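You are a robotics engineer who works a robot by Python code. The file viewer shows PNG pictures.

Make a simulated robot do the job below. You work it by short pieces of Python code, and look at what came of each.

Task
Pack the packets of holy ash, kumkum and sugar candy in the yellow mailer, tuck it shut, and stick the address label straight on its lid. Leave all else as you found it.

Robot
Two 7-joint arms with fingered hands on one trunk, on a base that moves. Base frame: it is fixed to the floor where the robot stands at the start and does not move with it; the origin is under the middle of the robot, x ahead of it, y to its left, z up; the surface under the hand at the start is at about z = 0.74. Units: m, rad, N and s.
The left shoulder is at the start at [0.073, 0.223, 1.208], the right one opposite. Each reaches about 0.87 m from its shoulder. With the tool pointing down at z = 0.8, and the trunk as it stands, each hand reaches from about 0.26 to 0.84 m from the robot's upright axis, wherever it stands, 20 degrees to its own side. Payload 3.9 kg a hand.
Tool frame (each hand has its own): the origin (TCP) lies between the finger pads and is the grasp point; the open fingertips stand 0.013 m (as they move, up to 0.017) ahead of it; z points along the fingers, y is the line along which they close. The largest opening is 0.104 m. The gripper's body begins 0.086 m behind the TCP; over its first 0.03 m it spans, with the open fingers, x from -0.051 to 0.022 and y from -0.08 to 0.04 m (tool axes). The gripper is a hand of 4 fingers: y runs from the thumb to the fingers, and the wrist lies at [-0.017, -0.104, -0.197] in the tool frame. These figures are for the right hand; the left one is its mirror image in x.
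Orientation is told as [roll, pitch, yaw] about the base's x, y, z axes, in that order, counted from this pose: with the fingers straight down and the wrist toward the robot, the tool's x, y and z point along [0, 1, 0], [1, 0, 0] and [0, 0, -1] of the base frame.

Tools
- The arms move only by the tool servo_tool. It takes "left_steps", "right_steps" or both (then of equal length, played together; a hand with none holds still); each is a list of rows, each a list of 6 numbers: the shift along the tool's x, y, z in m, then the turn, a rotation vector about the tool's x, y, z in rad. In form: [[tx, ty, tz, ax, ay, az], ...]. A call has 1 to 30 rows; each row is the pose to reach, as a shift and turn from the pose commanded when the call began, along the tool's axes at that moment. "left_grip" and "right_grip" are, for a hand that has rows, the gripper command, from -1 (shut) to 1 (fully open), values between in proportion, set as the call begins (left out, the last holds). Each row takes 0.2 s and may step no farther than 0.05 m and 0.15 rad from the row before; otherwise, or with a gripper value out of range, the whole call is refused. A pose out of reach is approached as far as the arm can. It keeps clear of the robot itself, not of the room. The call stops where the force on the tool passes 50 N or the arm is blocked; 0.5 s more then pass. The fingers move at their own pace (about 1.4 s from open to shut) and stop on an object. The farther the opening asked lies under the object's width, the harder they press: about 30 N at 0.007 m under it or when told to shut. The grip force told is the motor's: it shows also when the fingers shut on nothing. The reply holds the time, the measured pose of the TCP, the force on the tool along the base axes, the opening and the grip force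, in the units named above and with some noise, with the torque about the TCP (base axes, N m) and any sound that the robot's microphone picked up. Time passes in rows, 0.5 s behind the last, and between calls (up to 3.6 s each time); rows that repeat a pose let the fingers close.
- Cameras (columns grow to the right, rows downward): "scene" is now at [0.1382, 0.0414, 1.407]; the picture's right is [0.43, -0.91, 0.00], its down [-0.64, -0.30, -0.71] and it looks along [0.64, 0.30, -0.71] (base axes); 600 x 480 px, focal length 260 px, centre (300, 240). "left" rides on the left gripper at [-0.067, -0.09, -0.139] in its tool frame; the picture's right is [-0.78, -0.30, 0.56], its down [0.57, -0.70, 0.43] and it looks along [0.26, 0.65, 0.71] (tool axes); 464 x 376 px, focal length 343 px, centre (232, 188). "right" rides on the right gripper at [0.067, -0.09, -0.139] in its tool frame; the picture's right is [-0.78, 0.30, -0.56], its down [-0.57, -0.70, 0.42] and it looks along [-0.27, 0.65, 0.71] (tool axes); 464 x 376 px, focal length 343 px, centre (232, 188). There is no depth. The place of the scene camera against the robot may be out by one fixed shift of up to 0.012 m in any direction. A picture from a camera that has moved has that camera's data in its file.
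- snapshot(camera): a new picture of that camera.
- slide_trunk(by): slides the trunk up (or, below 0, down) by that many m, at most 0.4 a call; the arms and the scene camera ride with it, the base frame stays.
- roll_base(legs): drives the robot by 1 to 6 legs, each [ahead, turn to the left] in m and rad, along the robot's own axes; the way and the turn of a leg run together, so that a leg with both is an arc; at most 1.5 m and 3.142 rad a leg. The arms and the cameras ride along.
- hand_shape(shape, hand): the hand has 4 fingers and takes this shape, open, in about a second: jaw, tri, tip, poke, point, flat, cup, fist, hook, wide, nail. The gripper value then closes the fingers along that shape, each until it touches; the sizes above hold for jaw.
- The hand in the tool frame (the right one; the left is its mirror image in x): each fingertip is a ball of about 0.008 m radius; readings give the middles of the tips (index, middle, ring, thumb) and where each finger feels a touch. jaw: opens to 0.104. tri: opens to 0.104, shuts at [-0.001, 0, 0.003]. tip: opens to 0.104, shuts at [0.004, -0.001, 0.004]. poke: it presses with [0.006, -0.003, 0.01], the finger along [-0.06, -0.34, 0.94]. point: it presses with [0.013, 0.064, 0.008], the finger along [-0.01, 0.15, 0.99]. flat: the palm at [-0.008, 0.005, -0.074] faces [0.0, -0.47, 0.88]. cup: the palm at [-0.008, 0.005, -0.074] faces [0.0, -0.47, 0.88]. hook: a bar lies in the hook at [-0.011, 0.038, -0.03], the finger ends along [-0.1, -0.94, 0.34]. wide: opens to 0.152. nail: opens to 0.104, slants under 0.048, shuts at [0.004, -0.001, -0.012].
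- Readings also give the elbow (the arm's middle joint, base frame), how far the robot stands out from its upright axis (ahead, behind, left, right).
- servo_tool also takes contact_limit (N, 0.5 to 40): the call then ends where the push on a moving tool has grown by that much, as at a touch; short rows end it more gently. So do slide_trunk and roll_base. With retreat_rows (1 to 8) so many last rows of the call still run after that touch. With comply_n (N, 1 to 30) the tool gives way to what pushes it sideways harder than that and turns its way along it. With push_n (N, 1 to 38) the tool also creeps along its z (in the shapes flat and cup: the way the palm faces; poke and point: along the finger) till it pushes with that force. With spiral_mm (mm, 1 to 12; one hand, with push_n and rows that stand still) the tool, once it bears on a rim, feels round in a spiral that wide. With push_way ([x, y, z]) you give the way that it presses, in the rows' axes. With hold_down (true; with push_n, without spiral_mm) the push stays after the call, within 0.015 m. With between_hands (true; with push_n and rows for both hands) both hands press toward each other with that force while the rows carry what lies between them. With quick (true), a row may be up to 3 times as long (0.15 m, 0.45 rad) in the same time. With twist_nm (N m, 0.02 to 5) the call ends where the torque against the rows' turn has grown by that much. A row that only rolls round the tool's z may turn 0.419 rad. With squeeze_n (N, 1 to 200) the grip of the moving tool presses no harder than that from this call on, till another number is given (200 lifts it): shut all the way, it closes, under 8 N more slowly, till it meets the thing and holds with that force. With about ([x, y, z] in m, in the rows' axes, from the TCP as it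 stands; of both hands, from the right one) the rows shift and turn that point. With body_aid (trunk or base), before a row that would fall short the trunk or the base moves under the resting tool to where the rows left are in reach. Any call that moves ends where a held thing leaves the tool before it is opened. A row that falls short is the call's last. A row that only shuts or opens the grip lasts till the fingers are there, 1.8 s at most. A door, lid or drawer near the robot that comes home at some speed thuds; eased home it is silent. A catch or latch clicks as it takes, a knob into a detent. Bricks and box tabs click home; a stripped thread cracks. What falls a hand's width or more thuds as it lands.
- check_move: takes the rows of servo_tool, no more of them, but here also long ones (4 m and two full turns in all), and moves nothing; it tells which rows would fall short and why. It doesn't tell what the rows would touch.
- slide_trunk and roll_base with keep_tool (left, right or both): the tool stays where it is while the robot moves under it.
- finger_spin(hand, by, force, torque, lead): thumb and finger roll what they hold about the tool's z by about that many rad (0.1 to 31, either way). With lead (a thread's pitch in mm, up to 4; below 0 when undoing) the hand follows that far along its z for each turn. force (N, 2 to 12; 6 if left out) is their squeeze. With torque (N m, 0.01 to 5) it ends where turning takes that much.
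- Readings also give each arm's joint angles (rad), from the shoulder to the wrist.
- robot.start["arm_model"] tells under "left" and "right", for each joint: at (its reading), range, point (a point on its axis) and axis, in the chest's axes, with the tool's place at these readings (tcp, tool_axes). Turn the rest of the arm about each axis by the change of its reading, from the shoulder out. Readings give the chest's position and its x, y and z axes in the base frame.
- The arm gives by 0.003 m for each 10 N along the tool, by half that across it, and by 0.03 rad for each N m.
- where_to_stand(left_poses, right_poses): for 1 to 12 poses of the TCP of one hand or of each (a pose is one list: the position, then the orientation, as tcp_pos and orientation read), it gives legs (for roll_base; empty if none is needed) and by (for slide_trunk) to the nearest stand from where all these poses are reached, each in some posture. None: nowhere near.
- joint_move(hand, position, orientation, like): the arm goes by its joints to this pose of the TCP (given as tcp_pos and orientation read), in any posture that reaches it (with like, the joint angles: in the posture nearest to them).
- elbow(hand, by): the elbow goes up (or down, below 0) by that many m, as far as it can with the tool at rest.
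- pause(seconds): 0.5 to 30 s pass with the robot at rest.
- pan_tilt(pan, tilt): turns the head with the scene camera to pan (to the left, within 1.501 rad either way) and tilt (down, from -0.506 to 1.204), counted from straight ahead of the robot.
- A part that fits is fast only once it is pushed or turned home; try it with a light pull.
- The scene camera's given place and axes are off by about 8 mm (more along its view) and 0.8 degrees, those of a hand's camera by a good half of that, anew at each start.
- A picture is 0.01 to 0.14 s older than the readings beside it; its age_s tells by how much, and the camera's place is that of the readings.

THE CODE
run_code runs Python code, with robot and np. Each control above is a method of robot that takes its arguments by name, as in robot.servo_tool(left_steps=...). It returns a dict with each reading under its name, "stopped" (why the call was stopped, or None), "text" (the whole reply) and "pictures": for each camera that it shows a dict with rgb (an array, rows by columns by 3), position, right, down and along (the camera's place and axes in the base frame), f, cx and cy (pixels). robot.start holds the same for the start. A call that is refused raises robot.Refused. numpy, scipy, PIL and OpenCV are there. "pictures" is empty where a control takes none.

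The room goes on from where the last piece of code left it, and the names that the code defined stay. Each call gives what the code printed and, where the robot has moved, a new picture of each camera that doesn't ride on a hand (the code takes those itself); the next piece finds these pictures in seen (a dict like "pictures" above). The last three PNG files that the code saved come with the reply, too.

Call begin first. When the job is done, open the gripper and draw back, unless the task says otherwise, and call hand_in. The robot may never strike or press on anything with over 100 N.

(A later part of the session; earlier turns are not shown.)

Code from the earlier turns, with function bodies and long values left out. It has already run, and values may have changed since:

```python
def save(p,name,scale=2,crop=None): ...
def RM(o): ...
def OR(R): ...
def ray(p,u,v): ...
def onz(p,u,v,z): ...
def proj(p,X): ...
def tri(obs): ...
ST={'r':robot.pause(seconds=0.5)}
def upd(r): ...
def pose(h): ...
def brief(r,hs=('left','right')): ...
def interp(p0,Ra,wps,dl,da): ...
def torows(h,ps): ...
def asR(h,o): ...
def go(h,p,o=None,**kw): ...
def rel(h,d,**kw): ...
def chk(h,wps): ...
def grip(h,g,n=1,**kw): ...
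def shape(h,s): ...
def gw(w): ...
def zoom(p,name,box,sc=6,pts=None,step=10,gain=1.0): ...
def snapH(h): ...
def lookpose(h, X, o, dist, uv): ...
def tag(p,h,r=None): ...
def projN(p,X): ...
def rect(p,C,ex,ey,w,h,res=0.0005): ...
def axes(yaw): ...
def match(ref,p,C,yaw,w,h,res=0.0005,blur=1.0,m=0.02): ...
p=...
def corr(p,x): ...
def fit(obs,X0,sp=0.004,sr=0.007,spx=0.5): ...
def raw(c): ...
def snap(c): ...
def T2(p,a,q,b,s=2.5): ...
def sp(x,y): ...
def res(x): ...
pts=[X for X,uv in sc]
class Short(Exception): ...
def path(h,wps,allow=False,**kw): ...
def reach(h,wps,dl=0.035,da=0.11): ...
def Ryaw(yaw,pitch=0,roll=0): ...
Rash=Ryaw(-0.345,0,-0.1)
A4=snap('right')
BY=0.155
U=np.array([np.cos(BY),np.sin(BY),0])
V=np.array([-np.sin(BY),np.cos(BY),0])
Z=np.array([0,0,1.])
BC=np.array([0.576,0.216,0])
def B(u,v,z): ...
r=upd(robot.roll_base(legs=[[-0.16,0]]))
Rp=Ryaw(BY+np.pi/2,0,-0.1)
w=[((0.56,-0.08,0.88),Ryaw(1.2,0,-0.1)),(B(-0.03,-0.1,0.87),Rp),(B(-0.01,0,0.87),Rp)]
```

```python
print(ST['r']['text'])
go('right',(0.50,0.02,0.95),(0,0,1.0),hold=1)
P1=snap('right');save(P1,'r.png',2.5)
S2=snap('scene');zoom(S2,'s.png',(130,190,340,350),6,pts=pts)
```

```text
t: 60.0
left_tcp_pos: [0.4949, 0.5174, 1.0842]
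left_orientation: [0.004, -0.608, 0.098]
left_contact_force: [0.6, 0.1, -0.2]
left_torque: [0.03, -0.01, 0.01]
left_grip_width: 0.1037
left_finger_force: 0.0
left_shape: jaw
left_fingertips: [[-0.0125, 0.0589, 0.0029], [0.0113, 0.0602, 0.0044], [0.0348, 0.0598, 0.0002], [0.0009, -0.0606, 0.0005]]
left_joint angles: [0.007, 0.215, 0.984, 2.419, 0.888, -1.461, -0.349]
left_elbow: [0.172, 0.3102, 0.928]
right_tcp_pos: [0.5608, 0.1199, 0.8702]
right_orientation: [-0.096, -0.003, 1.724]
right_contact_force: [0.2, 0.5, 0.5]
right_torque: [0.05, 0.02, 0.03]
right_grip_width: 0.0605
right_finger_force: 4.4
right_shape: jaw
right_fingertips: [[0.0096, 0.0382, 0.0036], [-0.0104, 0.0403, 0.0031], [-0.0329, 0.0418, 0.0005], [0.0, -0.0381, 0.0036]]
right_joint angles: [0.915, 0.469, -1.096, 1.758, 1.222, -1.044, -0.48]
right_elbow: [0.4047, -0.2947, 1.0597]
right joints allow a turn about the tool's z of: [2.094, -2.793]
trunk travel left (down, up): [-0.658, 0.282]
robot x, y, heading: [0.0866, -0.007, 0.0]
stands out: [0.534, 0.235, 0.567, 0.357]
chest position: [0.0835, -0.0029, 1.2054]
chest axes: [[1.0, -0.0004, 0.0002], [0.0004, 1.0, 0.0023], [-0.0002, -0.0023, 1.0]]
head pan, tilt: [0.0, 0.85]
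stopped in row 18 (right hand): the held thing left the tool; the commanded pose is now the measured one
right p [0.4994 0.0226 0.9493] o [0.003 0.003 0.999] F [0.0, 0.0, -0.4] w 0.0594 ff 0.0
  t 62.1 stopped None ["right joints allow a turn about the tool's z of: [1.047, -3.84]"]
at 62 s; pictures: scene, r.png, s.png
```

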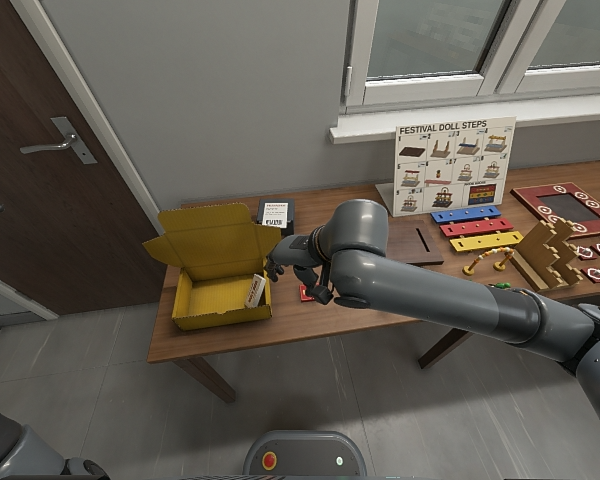

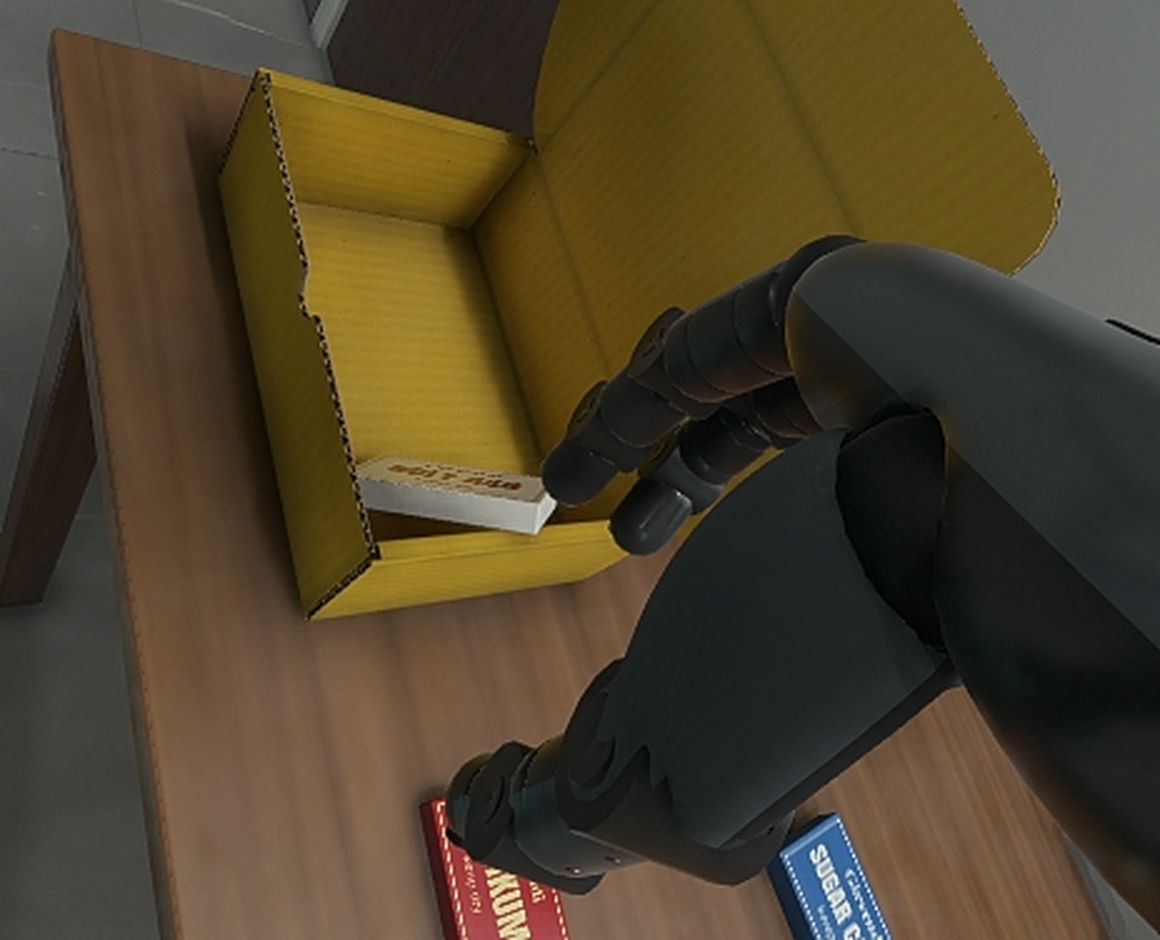

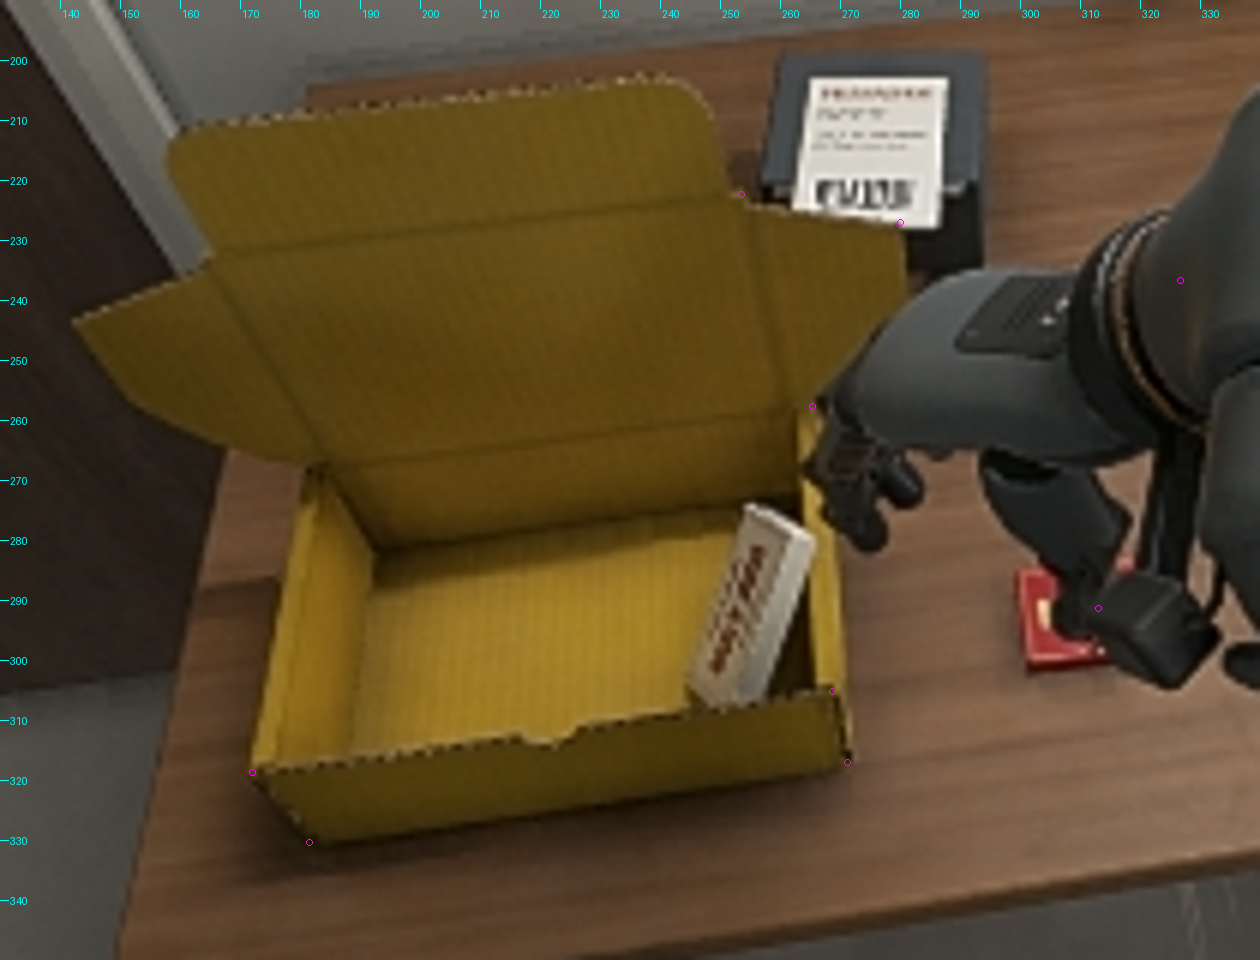

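```python
zoom(P1,'a.png',(120,160,270,250),8)
go('right',(0.46,0.12,0.97),(0,0,0.3),hold=2)
P2=snap('right');save(P2,'r.png',2.5)
S3=snap('scene')
```

```text
right p [0.4614 0.1183 0.9701] o [ 0.    -0.001  0.301] F [0.3, 0.3, -0.4] w 0.0594 ff 0.0
  t 64.1 stopped None ["right joints allow a turn about the tool's z of: [0.175, -4.538]"]
at 64 s; pictures: scene, a.png, r.png
```

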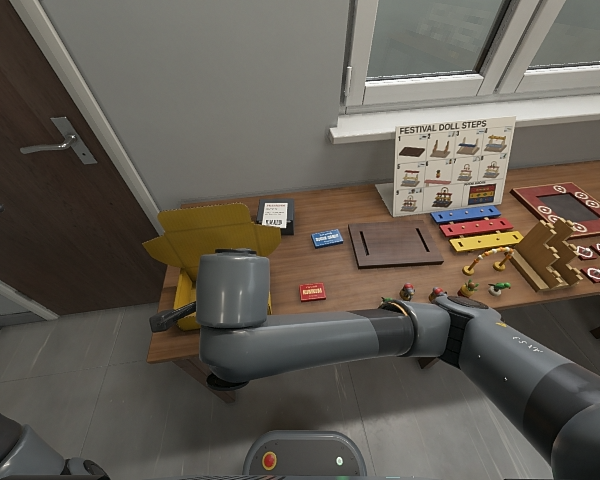

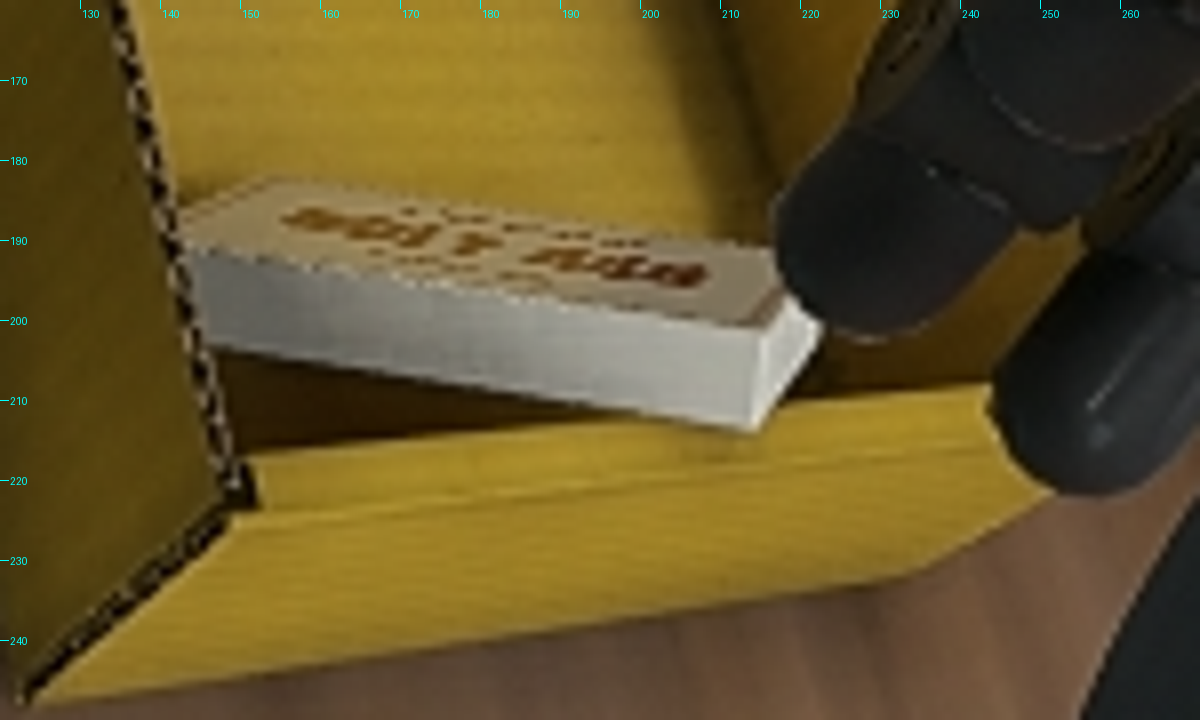

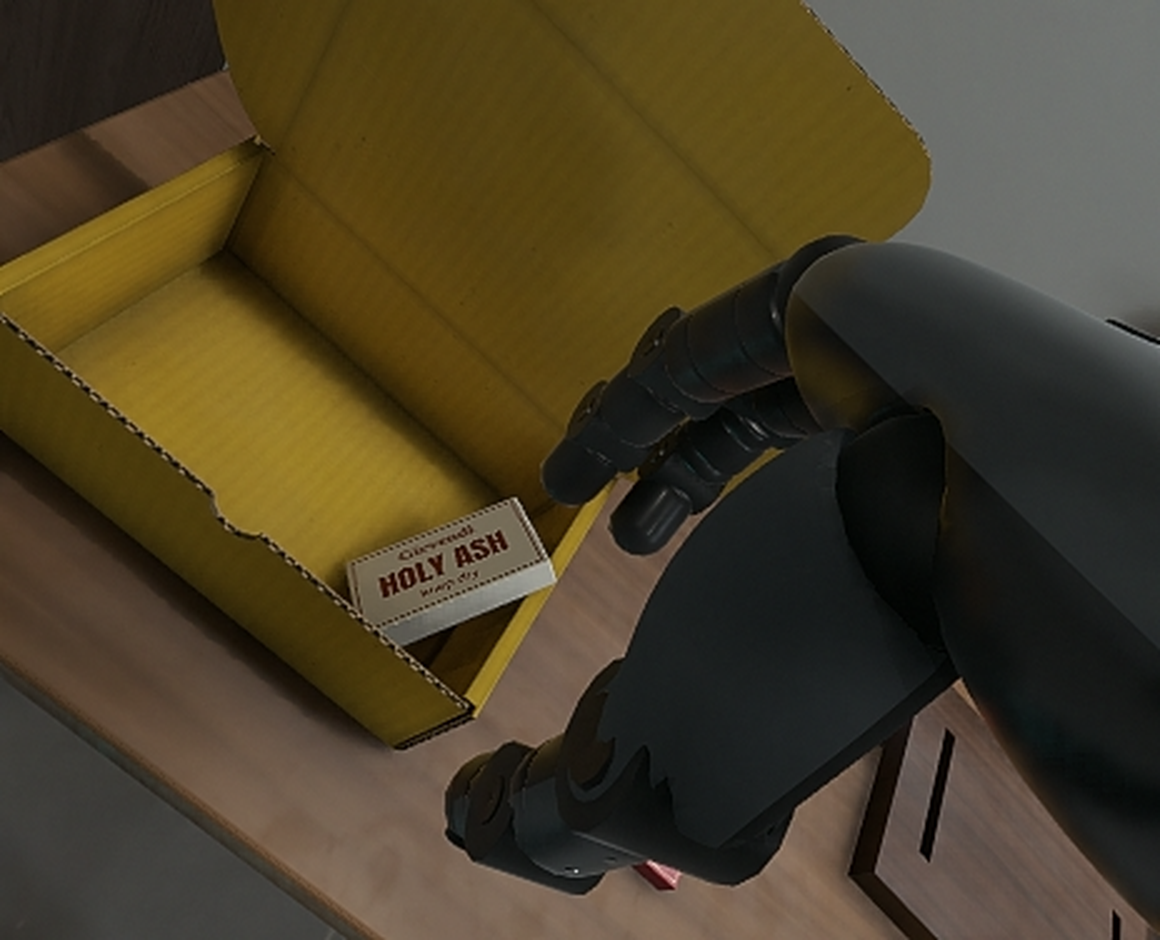

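```python
def toB(X): d=np.array(X)-BC; return np.array([d@U,d@V,X[2]])
def p1(x,y): return (P1,120+x/8,160+y/8)
def p2(x,y): return (P2,x/2.5,y/2.5)
def s2(x,y): return (S2,130+x/6,190+y/6)
for n,o in [('top far label',[p1(760,332),p2(551,560),s2(795,540)]),('top far back',[p1(756,432),p2(557,582),s2(815,540)]),('low near label',[p1(272,176),p2(346,562),s2(690,672)]),('low far label',[p2(515,497),s2(746,505)]),('FRt',[p1(232,512),p2(474,717)])]:
    X,e=tri(o);print(n,X,toB(X),e)
```

```text
top far label [0.5798 0.1074 0.8341] [-0.013  -0.1079  0.8341] [array([ 0.4, -0.7]), array([-1.4,  1.9]), array([ 0. , -0.7])]
top far back [0.5835 0.0986 0.8252] [-0.0107 -0.1171  0.8252] [array([ 0.6, -1.3]), array([-1.1,  0.3]), array([ 0.6, -0.1])]
low near label [0.5552 0.1633 0.7556] [-0.0287 -0.0489  0.7556] [array([ 1.3, -0.1]), array([-0.1,  0.7]), array([-0.2,  0.3])]
low far label [0.6113 0.1362 0.81  ] [ 0.0226 -0.0843  0.81  ] [array([-0. ,  0.1]), array([ 0., -0.])]
FRt [0.5163 0.0856 0.8186] [-0.0792 -0.1197  0.8186] [array([ 0.6, -0.2]), array([-0.4,  0.5])]
at 64 s; pictures: none, as the robot has not moved
```

```python
go('right',(0.50,-0.06,0.97),(0,0,0.95))
for s in ['poke','fist','flat','tip','point']:
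    shape('left',s)
RL=Ryaw(BY-np.pi/2,-0.4,0)
tipL=np.array([-0.013,0.064,0.0])
def tcp_for(X,R,t): return np.array(X)-R@np.array(t)
w=[((0.46,0.45,1.0),Ryaw(-0.7,-0.4)),(tcp_for(B(-0.04,0.05,0.92),RL,tipL),RL),(tcp_for(B(-0.02,-0.055,0.85),RL,tipL),RL)]
reach('left',w+[(tcp_for(B(-0.02,-0.055,0.77),RL,tipL),RL)])
```

```text
right p [ 0.4996 -0.0585  0.972 ] o [ 0.003 -0.001  0.95 ] F [0.7, -0.5, 0.3] w 0.0594 ff 0.1
  t 65.8 stopped None ["right joints allow a turn about the tool's z of: [1.047, -3.84]"]
left poke [[-0.0062, -0.0073, 0.0003], [0.0109, -0.0036, -0.0441], [0.0305, -0.0064, -0.0509], [-0.0192, 0.0017, -0.0336]] 0.0001
left fist [[-0.0078, -0.0065, -0.0521], [0.0115, -0.0082, -0.0504], [0.0298, -0.0101, -0.0584], [-0.0238, 0.0206, -0.0218]] 0.0001
left flat [[-0.0157, 0.0925, -0.0213], [0.0117, 0.0973, -0.0114], [0.0382, 0.0932, -0.019], [-0.0423, 0.0538, -0.0453]] 0.096
left tip [[-0.0116, 0.0598, 0.0023], [0.0106, -0.0031, -0.0408], [0.0302, -0.0067, -0.0484], [-0.0107, -0.0517, 0.0049]] 0.0983
left point [[-0.0129, 0.0635, 0.0], [0.011, -0.0079, -0.0499], [0.0299, -0.0103, -0.0556], [-0.0199, 0.0321, -0.0265]] 0.0001
left every row is in reach
at 72 s; pictures: scene
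```

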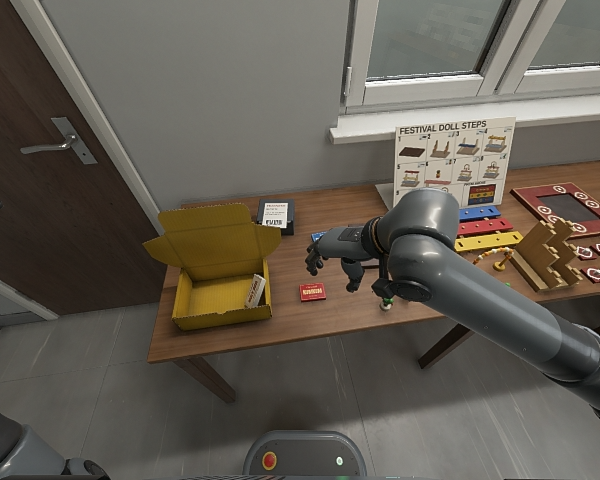

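```python
tipL=np.array([-0.013,0.0635,0.0])
def tipgo(h,X,R,t,**kw): return go(h,tcp_for(X,R,t),R,**kw)
def tipB(h,t): p,R=pose(h); return toB(p+R@np.array(t))
path('left',w)
tipgo('left',B(-0.02,-0.052,0.81),RL,tipL)
r=tipgo('left',B(-0.02,-0.062,0.775),RL,tipL,dl=0.004,contact_limit=2)
print(tipB('left',tipL))
save(snap('left'),'l.png',2);save(snap('right'),'r.png',2)
```

```text
left p [0.5672 0.2187 0.8255] o [ 0.001 -0.401 -1.41 ] F [-0.5, 0.5, 0.2] w 0.0001 ff 0.0
  t 76.8 stopped None ["left joints allow a turn about the tool's z of: [2.269, -2.094]"]
left p [0.5682 0.2208 0.7847] o [ 0.001 -0.402 -1.422] F [-0.5, -0.3, 0.7] w 0.0001 ff 0.0
  t 77.7 stopped None ["left joints allow a turn about the tool's z of: [2.269, -1.92]"]
left p [0.5714 0.2124 0.7515] o [ 0.003 -0.399 -1.419] F [-1.7, 0.9, 0.9] w 0.0001 ff 0.0
  t 80.0 stopped None ["left joints allow a turn about the tool's z of: [2.269, -1.745]", 'left_touch: [[-0.0144, 0.0703, 0.0064], -, -, -]']
[-0.0183 -0.0613  0.7761]
at 80 s; pictures: scene, l.png, r.png
```

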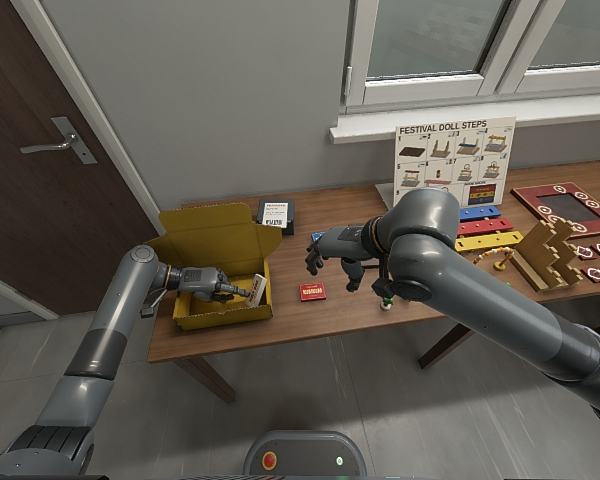

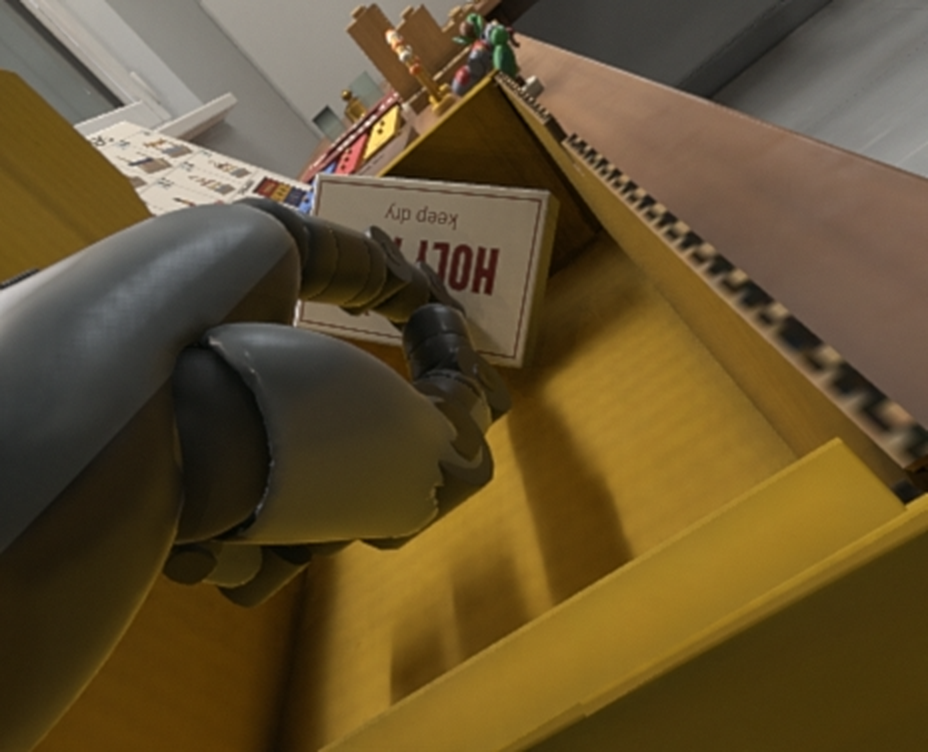

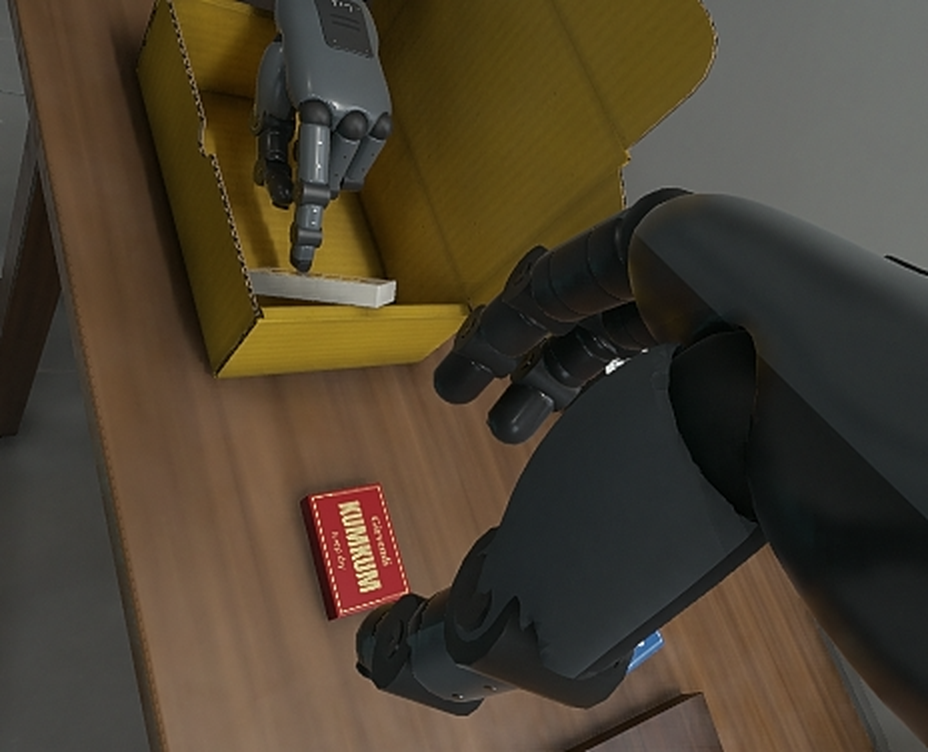

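```python
tipgo('left',B(-0.02,-0.035,0.80),RL,tipL,dl=0.015)
tipgo('left',B(-0.03,-0.02,0.87),RL,tipL,hold=1)
Lp=snap('left');Rp_=snap('right');Sp=snap('scene')
def boxpts(zt=0.815):
    return [B(u,v,z) for u in(-0.076,0.076) for v in (-0.1165,0.1165) for z in (0.74,zt)]
pk=[B(-0.013,-0.108,0.834),B(0.0226,-0.084,0.81),B(-0.029,-0.049,0.756),B(-0.064,-0.073,0.78)]
zoom(Rp_,'r.png',(40,0,300,220),5,pts=boxpts()+pk)
zoom(Sp,'s.png',(130,190,340,350),6,pts=boxpts()+pk)
zoom(Lp,'l.png',(0,0,464,376),2,pts=boxpts()+pk,step=50)
```

```text
left p [0.5655 0.239  0.7735] o [ 0.002 -0.393 -1.419] F [0.5, -1.0, -0.7] w 0.0961 ff 0.0
  t 80.9 stopped None ["left joints allow a turn about the tool's z of: [2.094, -1.92]"]
left p [0.5532 0.2523 0.8461] o [ 0.002 -0.402 -1.41 ] F [0.0, -0.2, -0.5] w 0.0961 ff 0.0
  t 81.9 stopped None ["left joints allow a turn about the tool's z of: [2.269, -2.793]"]
at 82 s; pictures: scene, r.png, s.png, l.png
```

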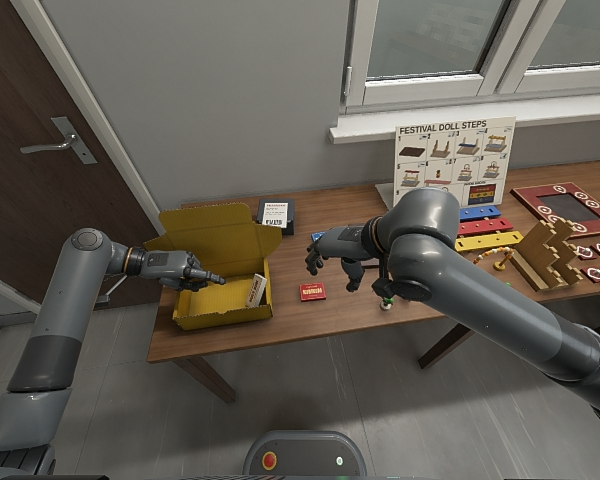

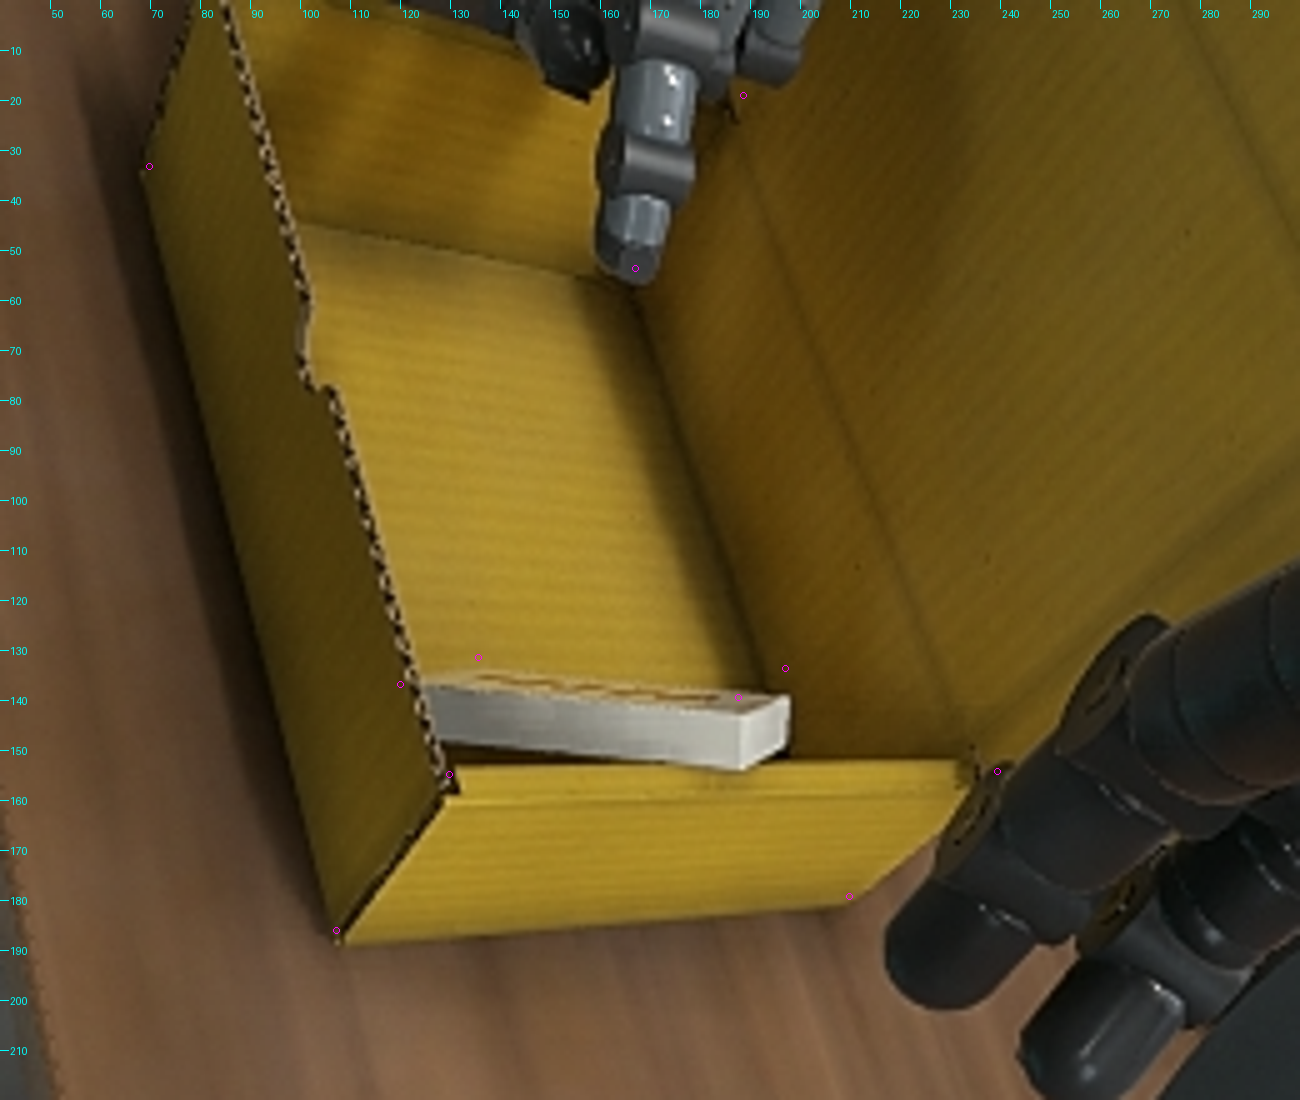

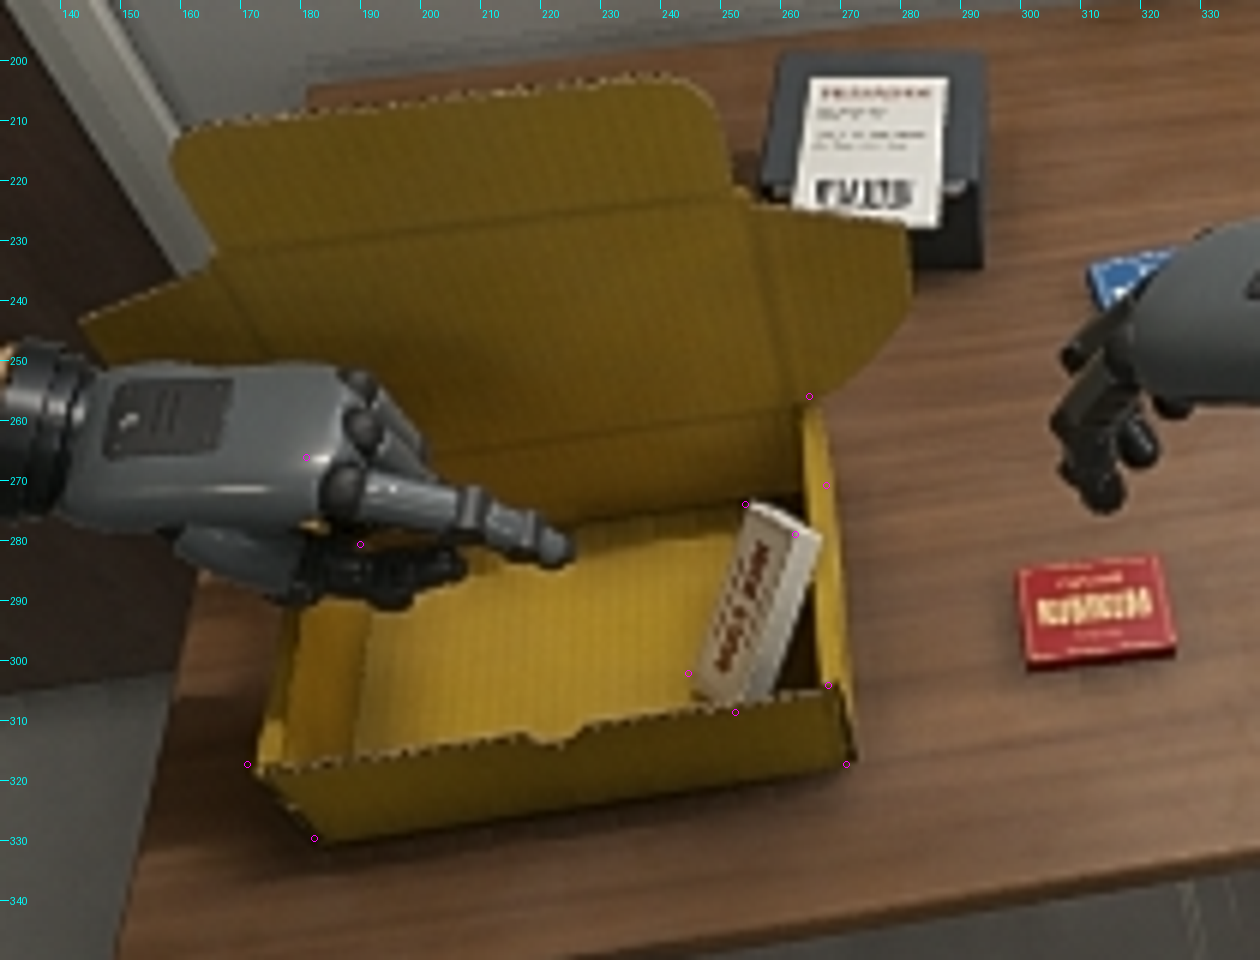

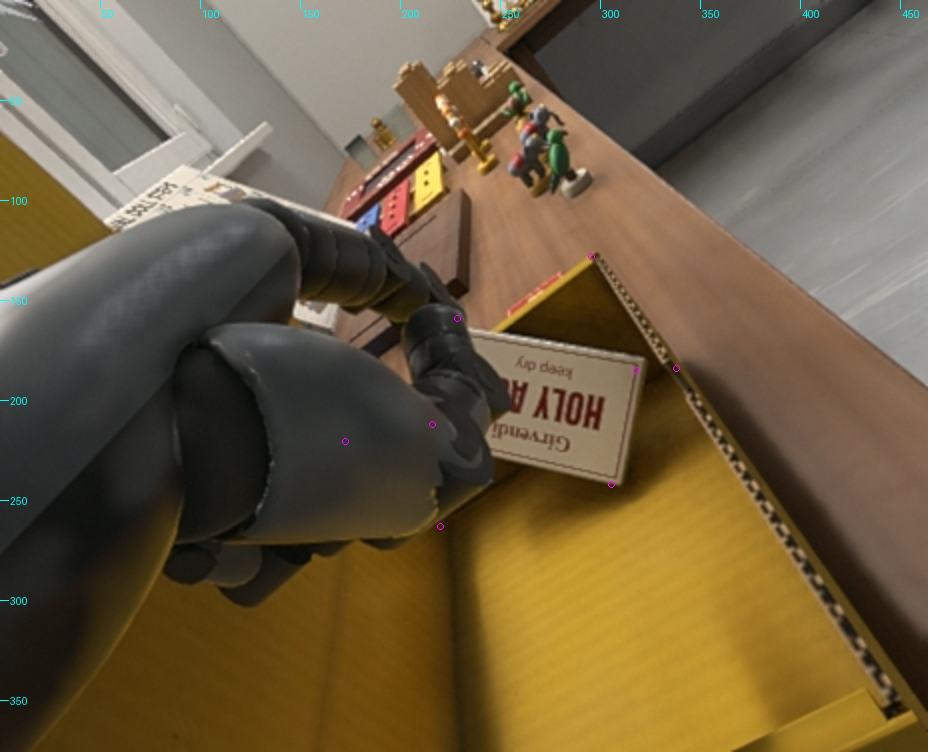

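```python
BC=BC-0.0025*V
RL2=Ryaw(BY-np.pi/2,-0.25,0)
tipgo('left',B(-0.056,-0.094,0.85),RL2,tipL,hold=1)
r=tipgo('left',B(-0.056,-0.094,0.797),RL2,tipL,dl=0.004,contact_limit=2);print(tipB('left',tipL))
a=snap('right')
r=tipgo('left',B(-0.04,-0.065,0.785),RL2,tipL,dl=0.004,contact_limit=3);print(tipB('left',tipL))
zoom(a,'r0.png',(40,0,300,220),3)
zoom(snap('right'),'r.png',(40,0,300,220),3)
save(snap('left'),'l.png',2)
```

```text
left p [0.5385 0.1734 0.8345] o [-0.006 -0.249 -1.413] F [-1.0, 0.5, 0.1] w 0.0961 ff 0.0
  t 83.2 stopped None ["left joints allow a turn about the tool's z of: [2.793, -1.745]"]
left p [0.5387 0.1739 0.7803] o [-0.006 -0.251 -1.413] F [-0.7, 0.5, 0.3] w 0.0961 ff 0.2
  t 86.4 stopped None ["left joints allow a turn about the tool's z of: [2.618, -1.571]"]
[-0.0562 -0.0949  0.7961]
left p [0.5508 0.207  0.7694] o [ 0.002 -0.253 -1.416] F [-0.2, 0.5, 0.1] w 0.0961 ff 0.0
  t 88.5 stopped None ["left joints allow a turn about the tool's z of: [2.443, -1.571]"]
[-0.0393 -0.064   0.7853]
at 89 s; pictures: scene, r0.png, r.png, l.png
```

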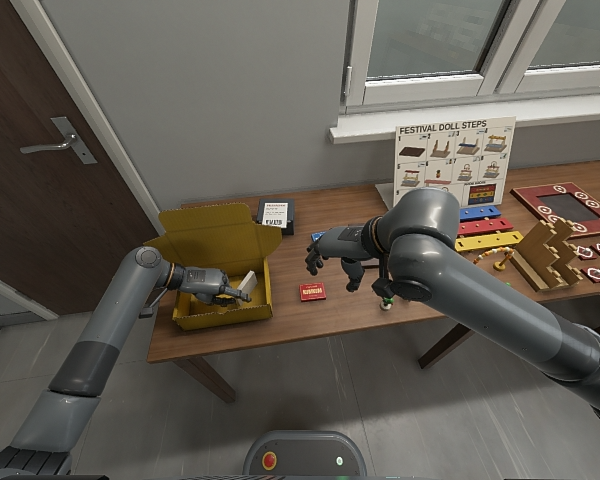

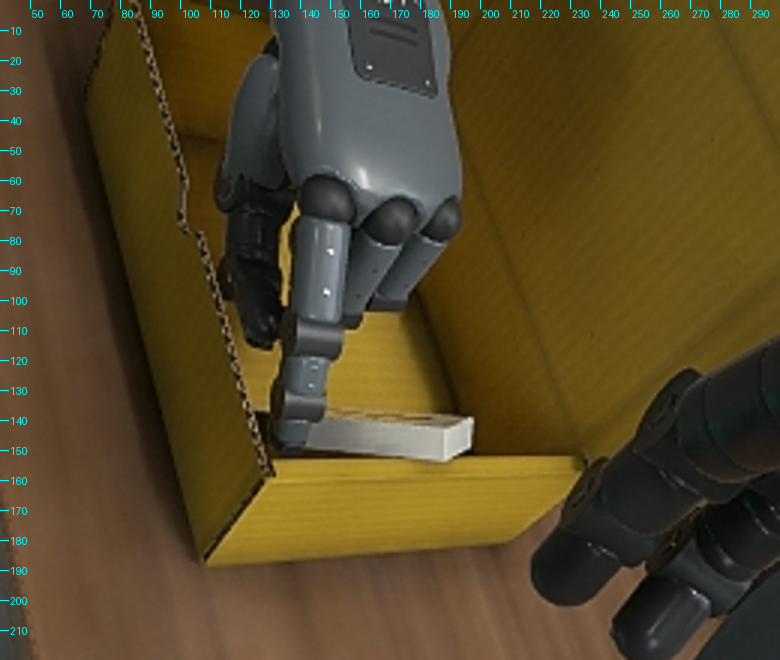

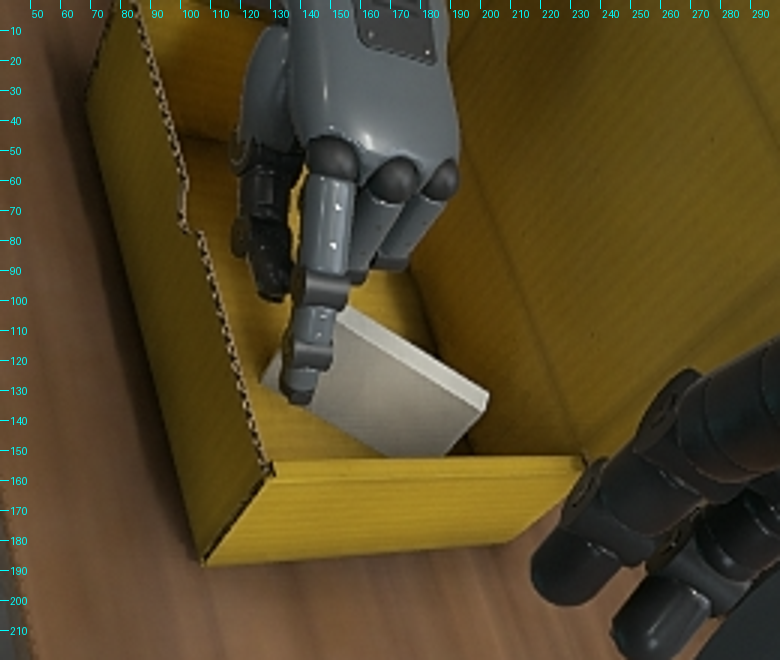

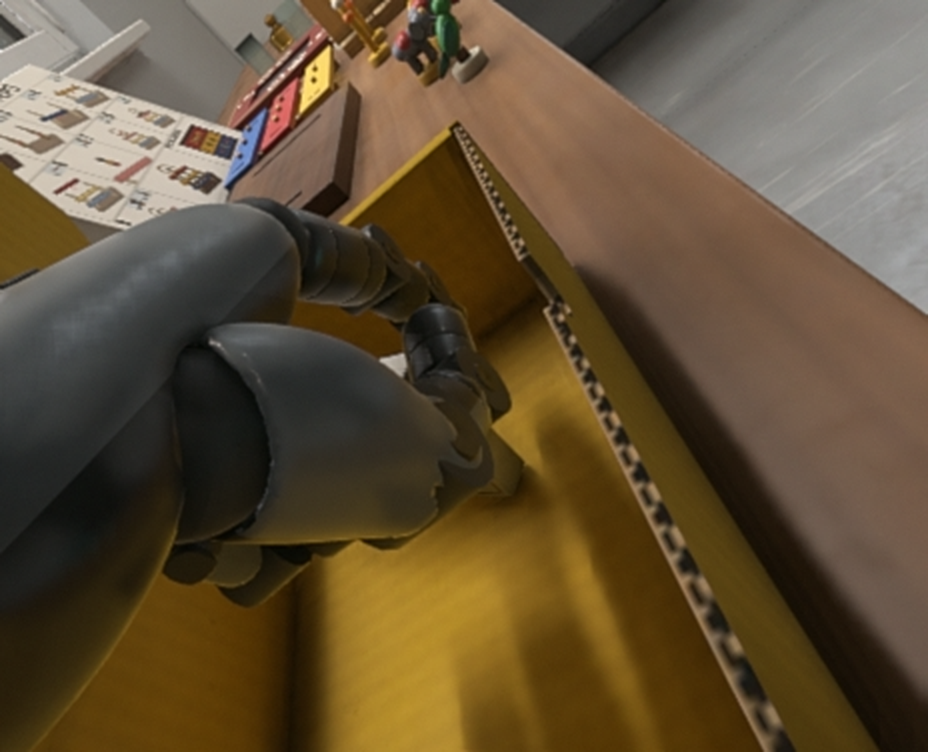

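```python
tipgo('left',B(-0.045,-0.07,0.85),RL2,tipL,dl=0.02)
tipgo('left',B(-0.06,0.03,0.91),RL2,tipL,hold=1)
Lp=snap('left');Rp_=snap('right');Sp=snap('scene')
zoom(Rp_,'r.png',(80,50,260,200),6)
zoom(Sp,'s.png',(190,230,290,330),10)
zoom(Lp,'l.png',(150,50,464,376),3,step=50)
```

```text
left p [0.5449 0.2003 0.8357] o [ 0.003 -0.251 -1.418] F [0.3, -0.5, -1.6] w 0.0961 ff 0.1
  t 90.8 stopped None ["left joints allow a turn about the tool's z of: [2.618, -1.92]"]
left p [0.517  0.2952 0.8961] o [ 0.003 -0.253 -1.418] F [-0.6, -0.3, 0.1] w 0.0961 ff 0.0
  t 92.2 stopped None ["left joints allow a turn about the tool's z of: [2.443, -2.793]"]
at 92 s; pictures: scene, r.png, s.png, l.png
```

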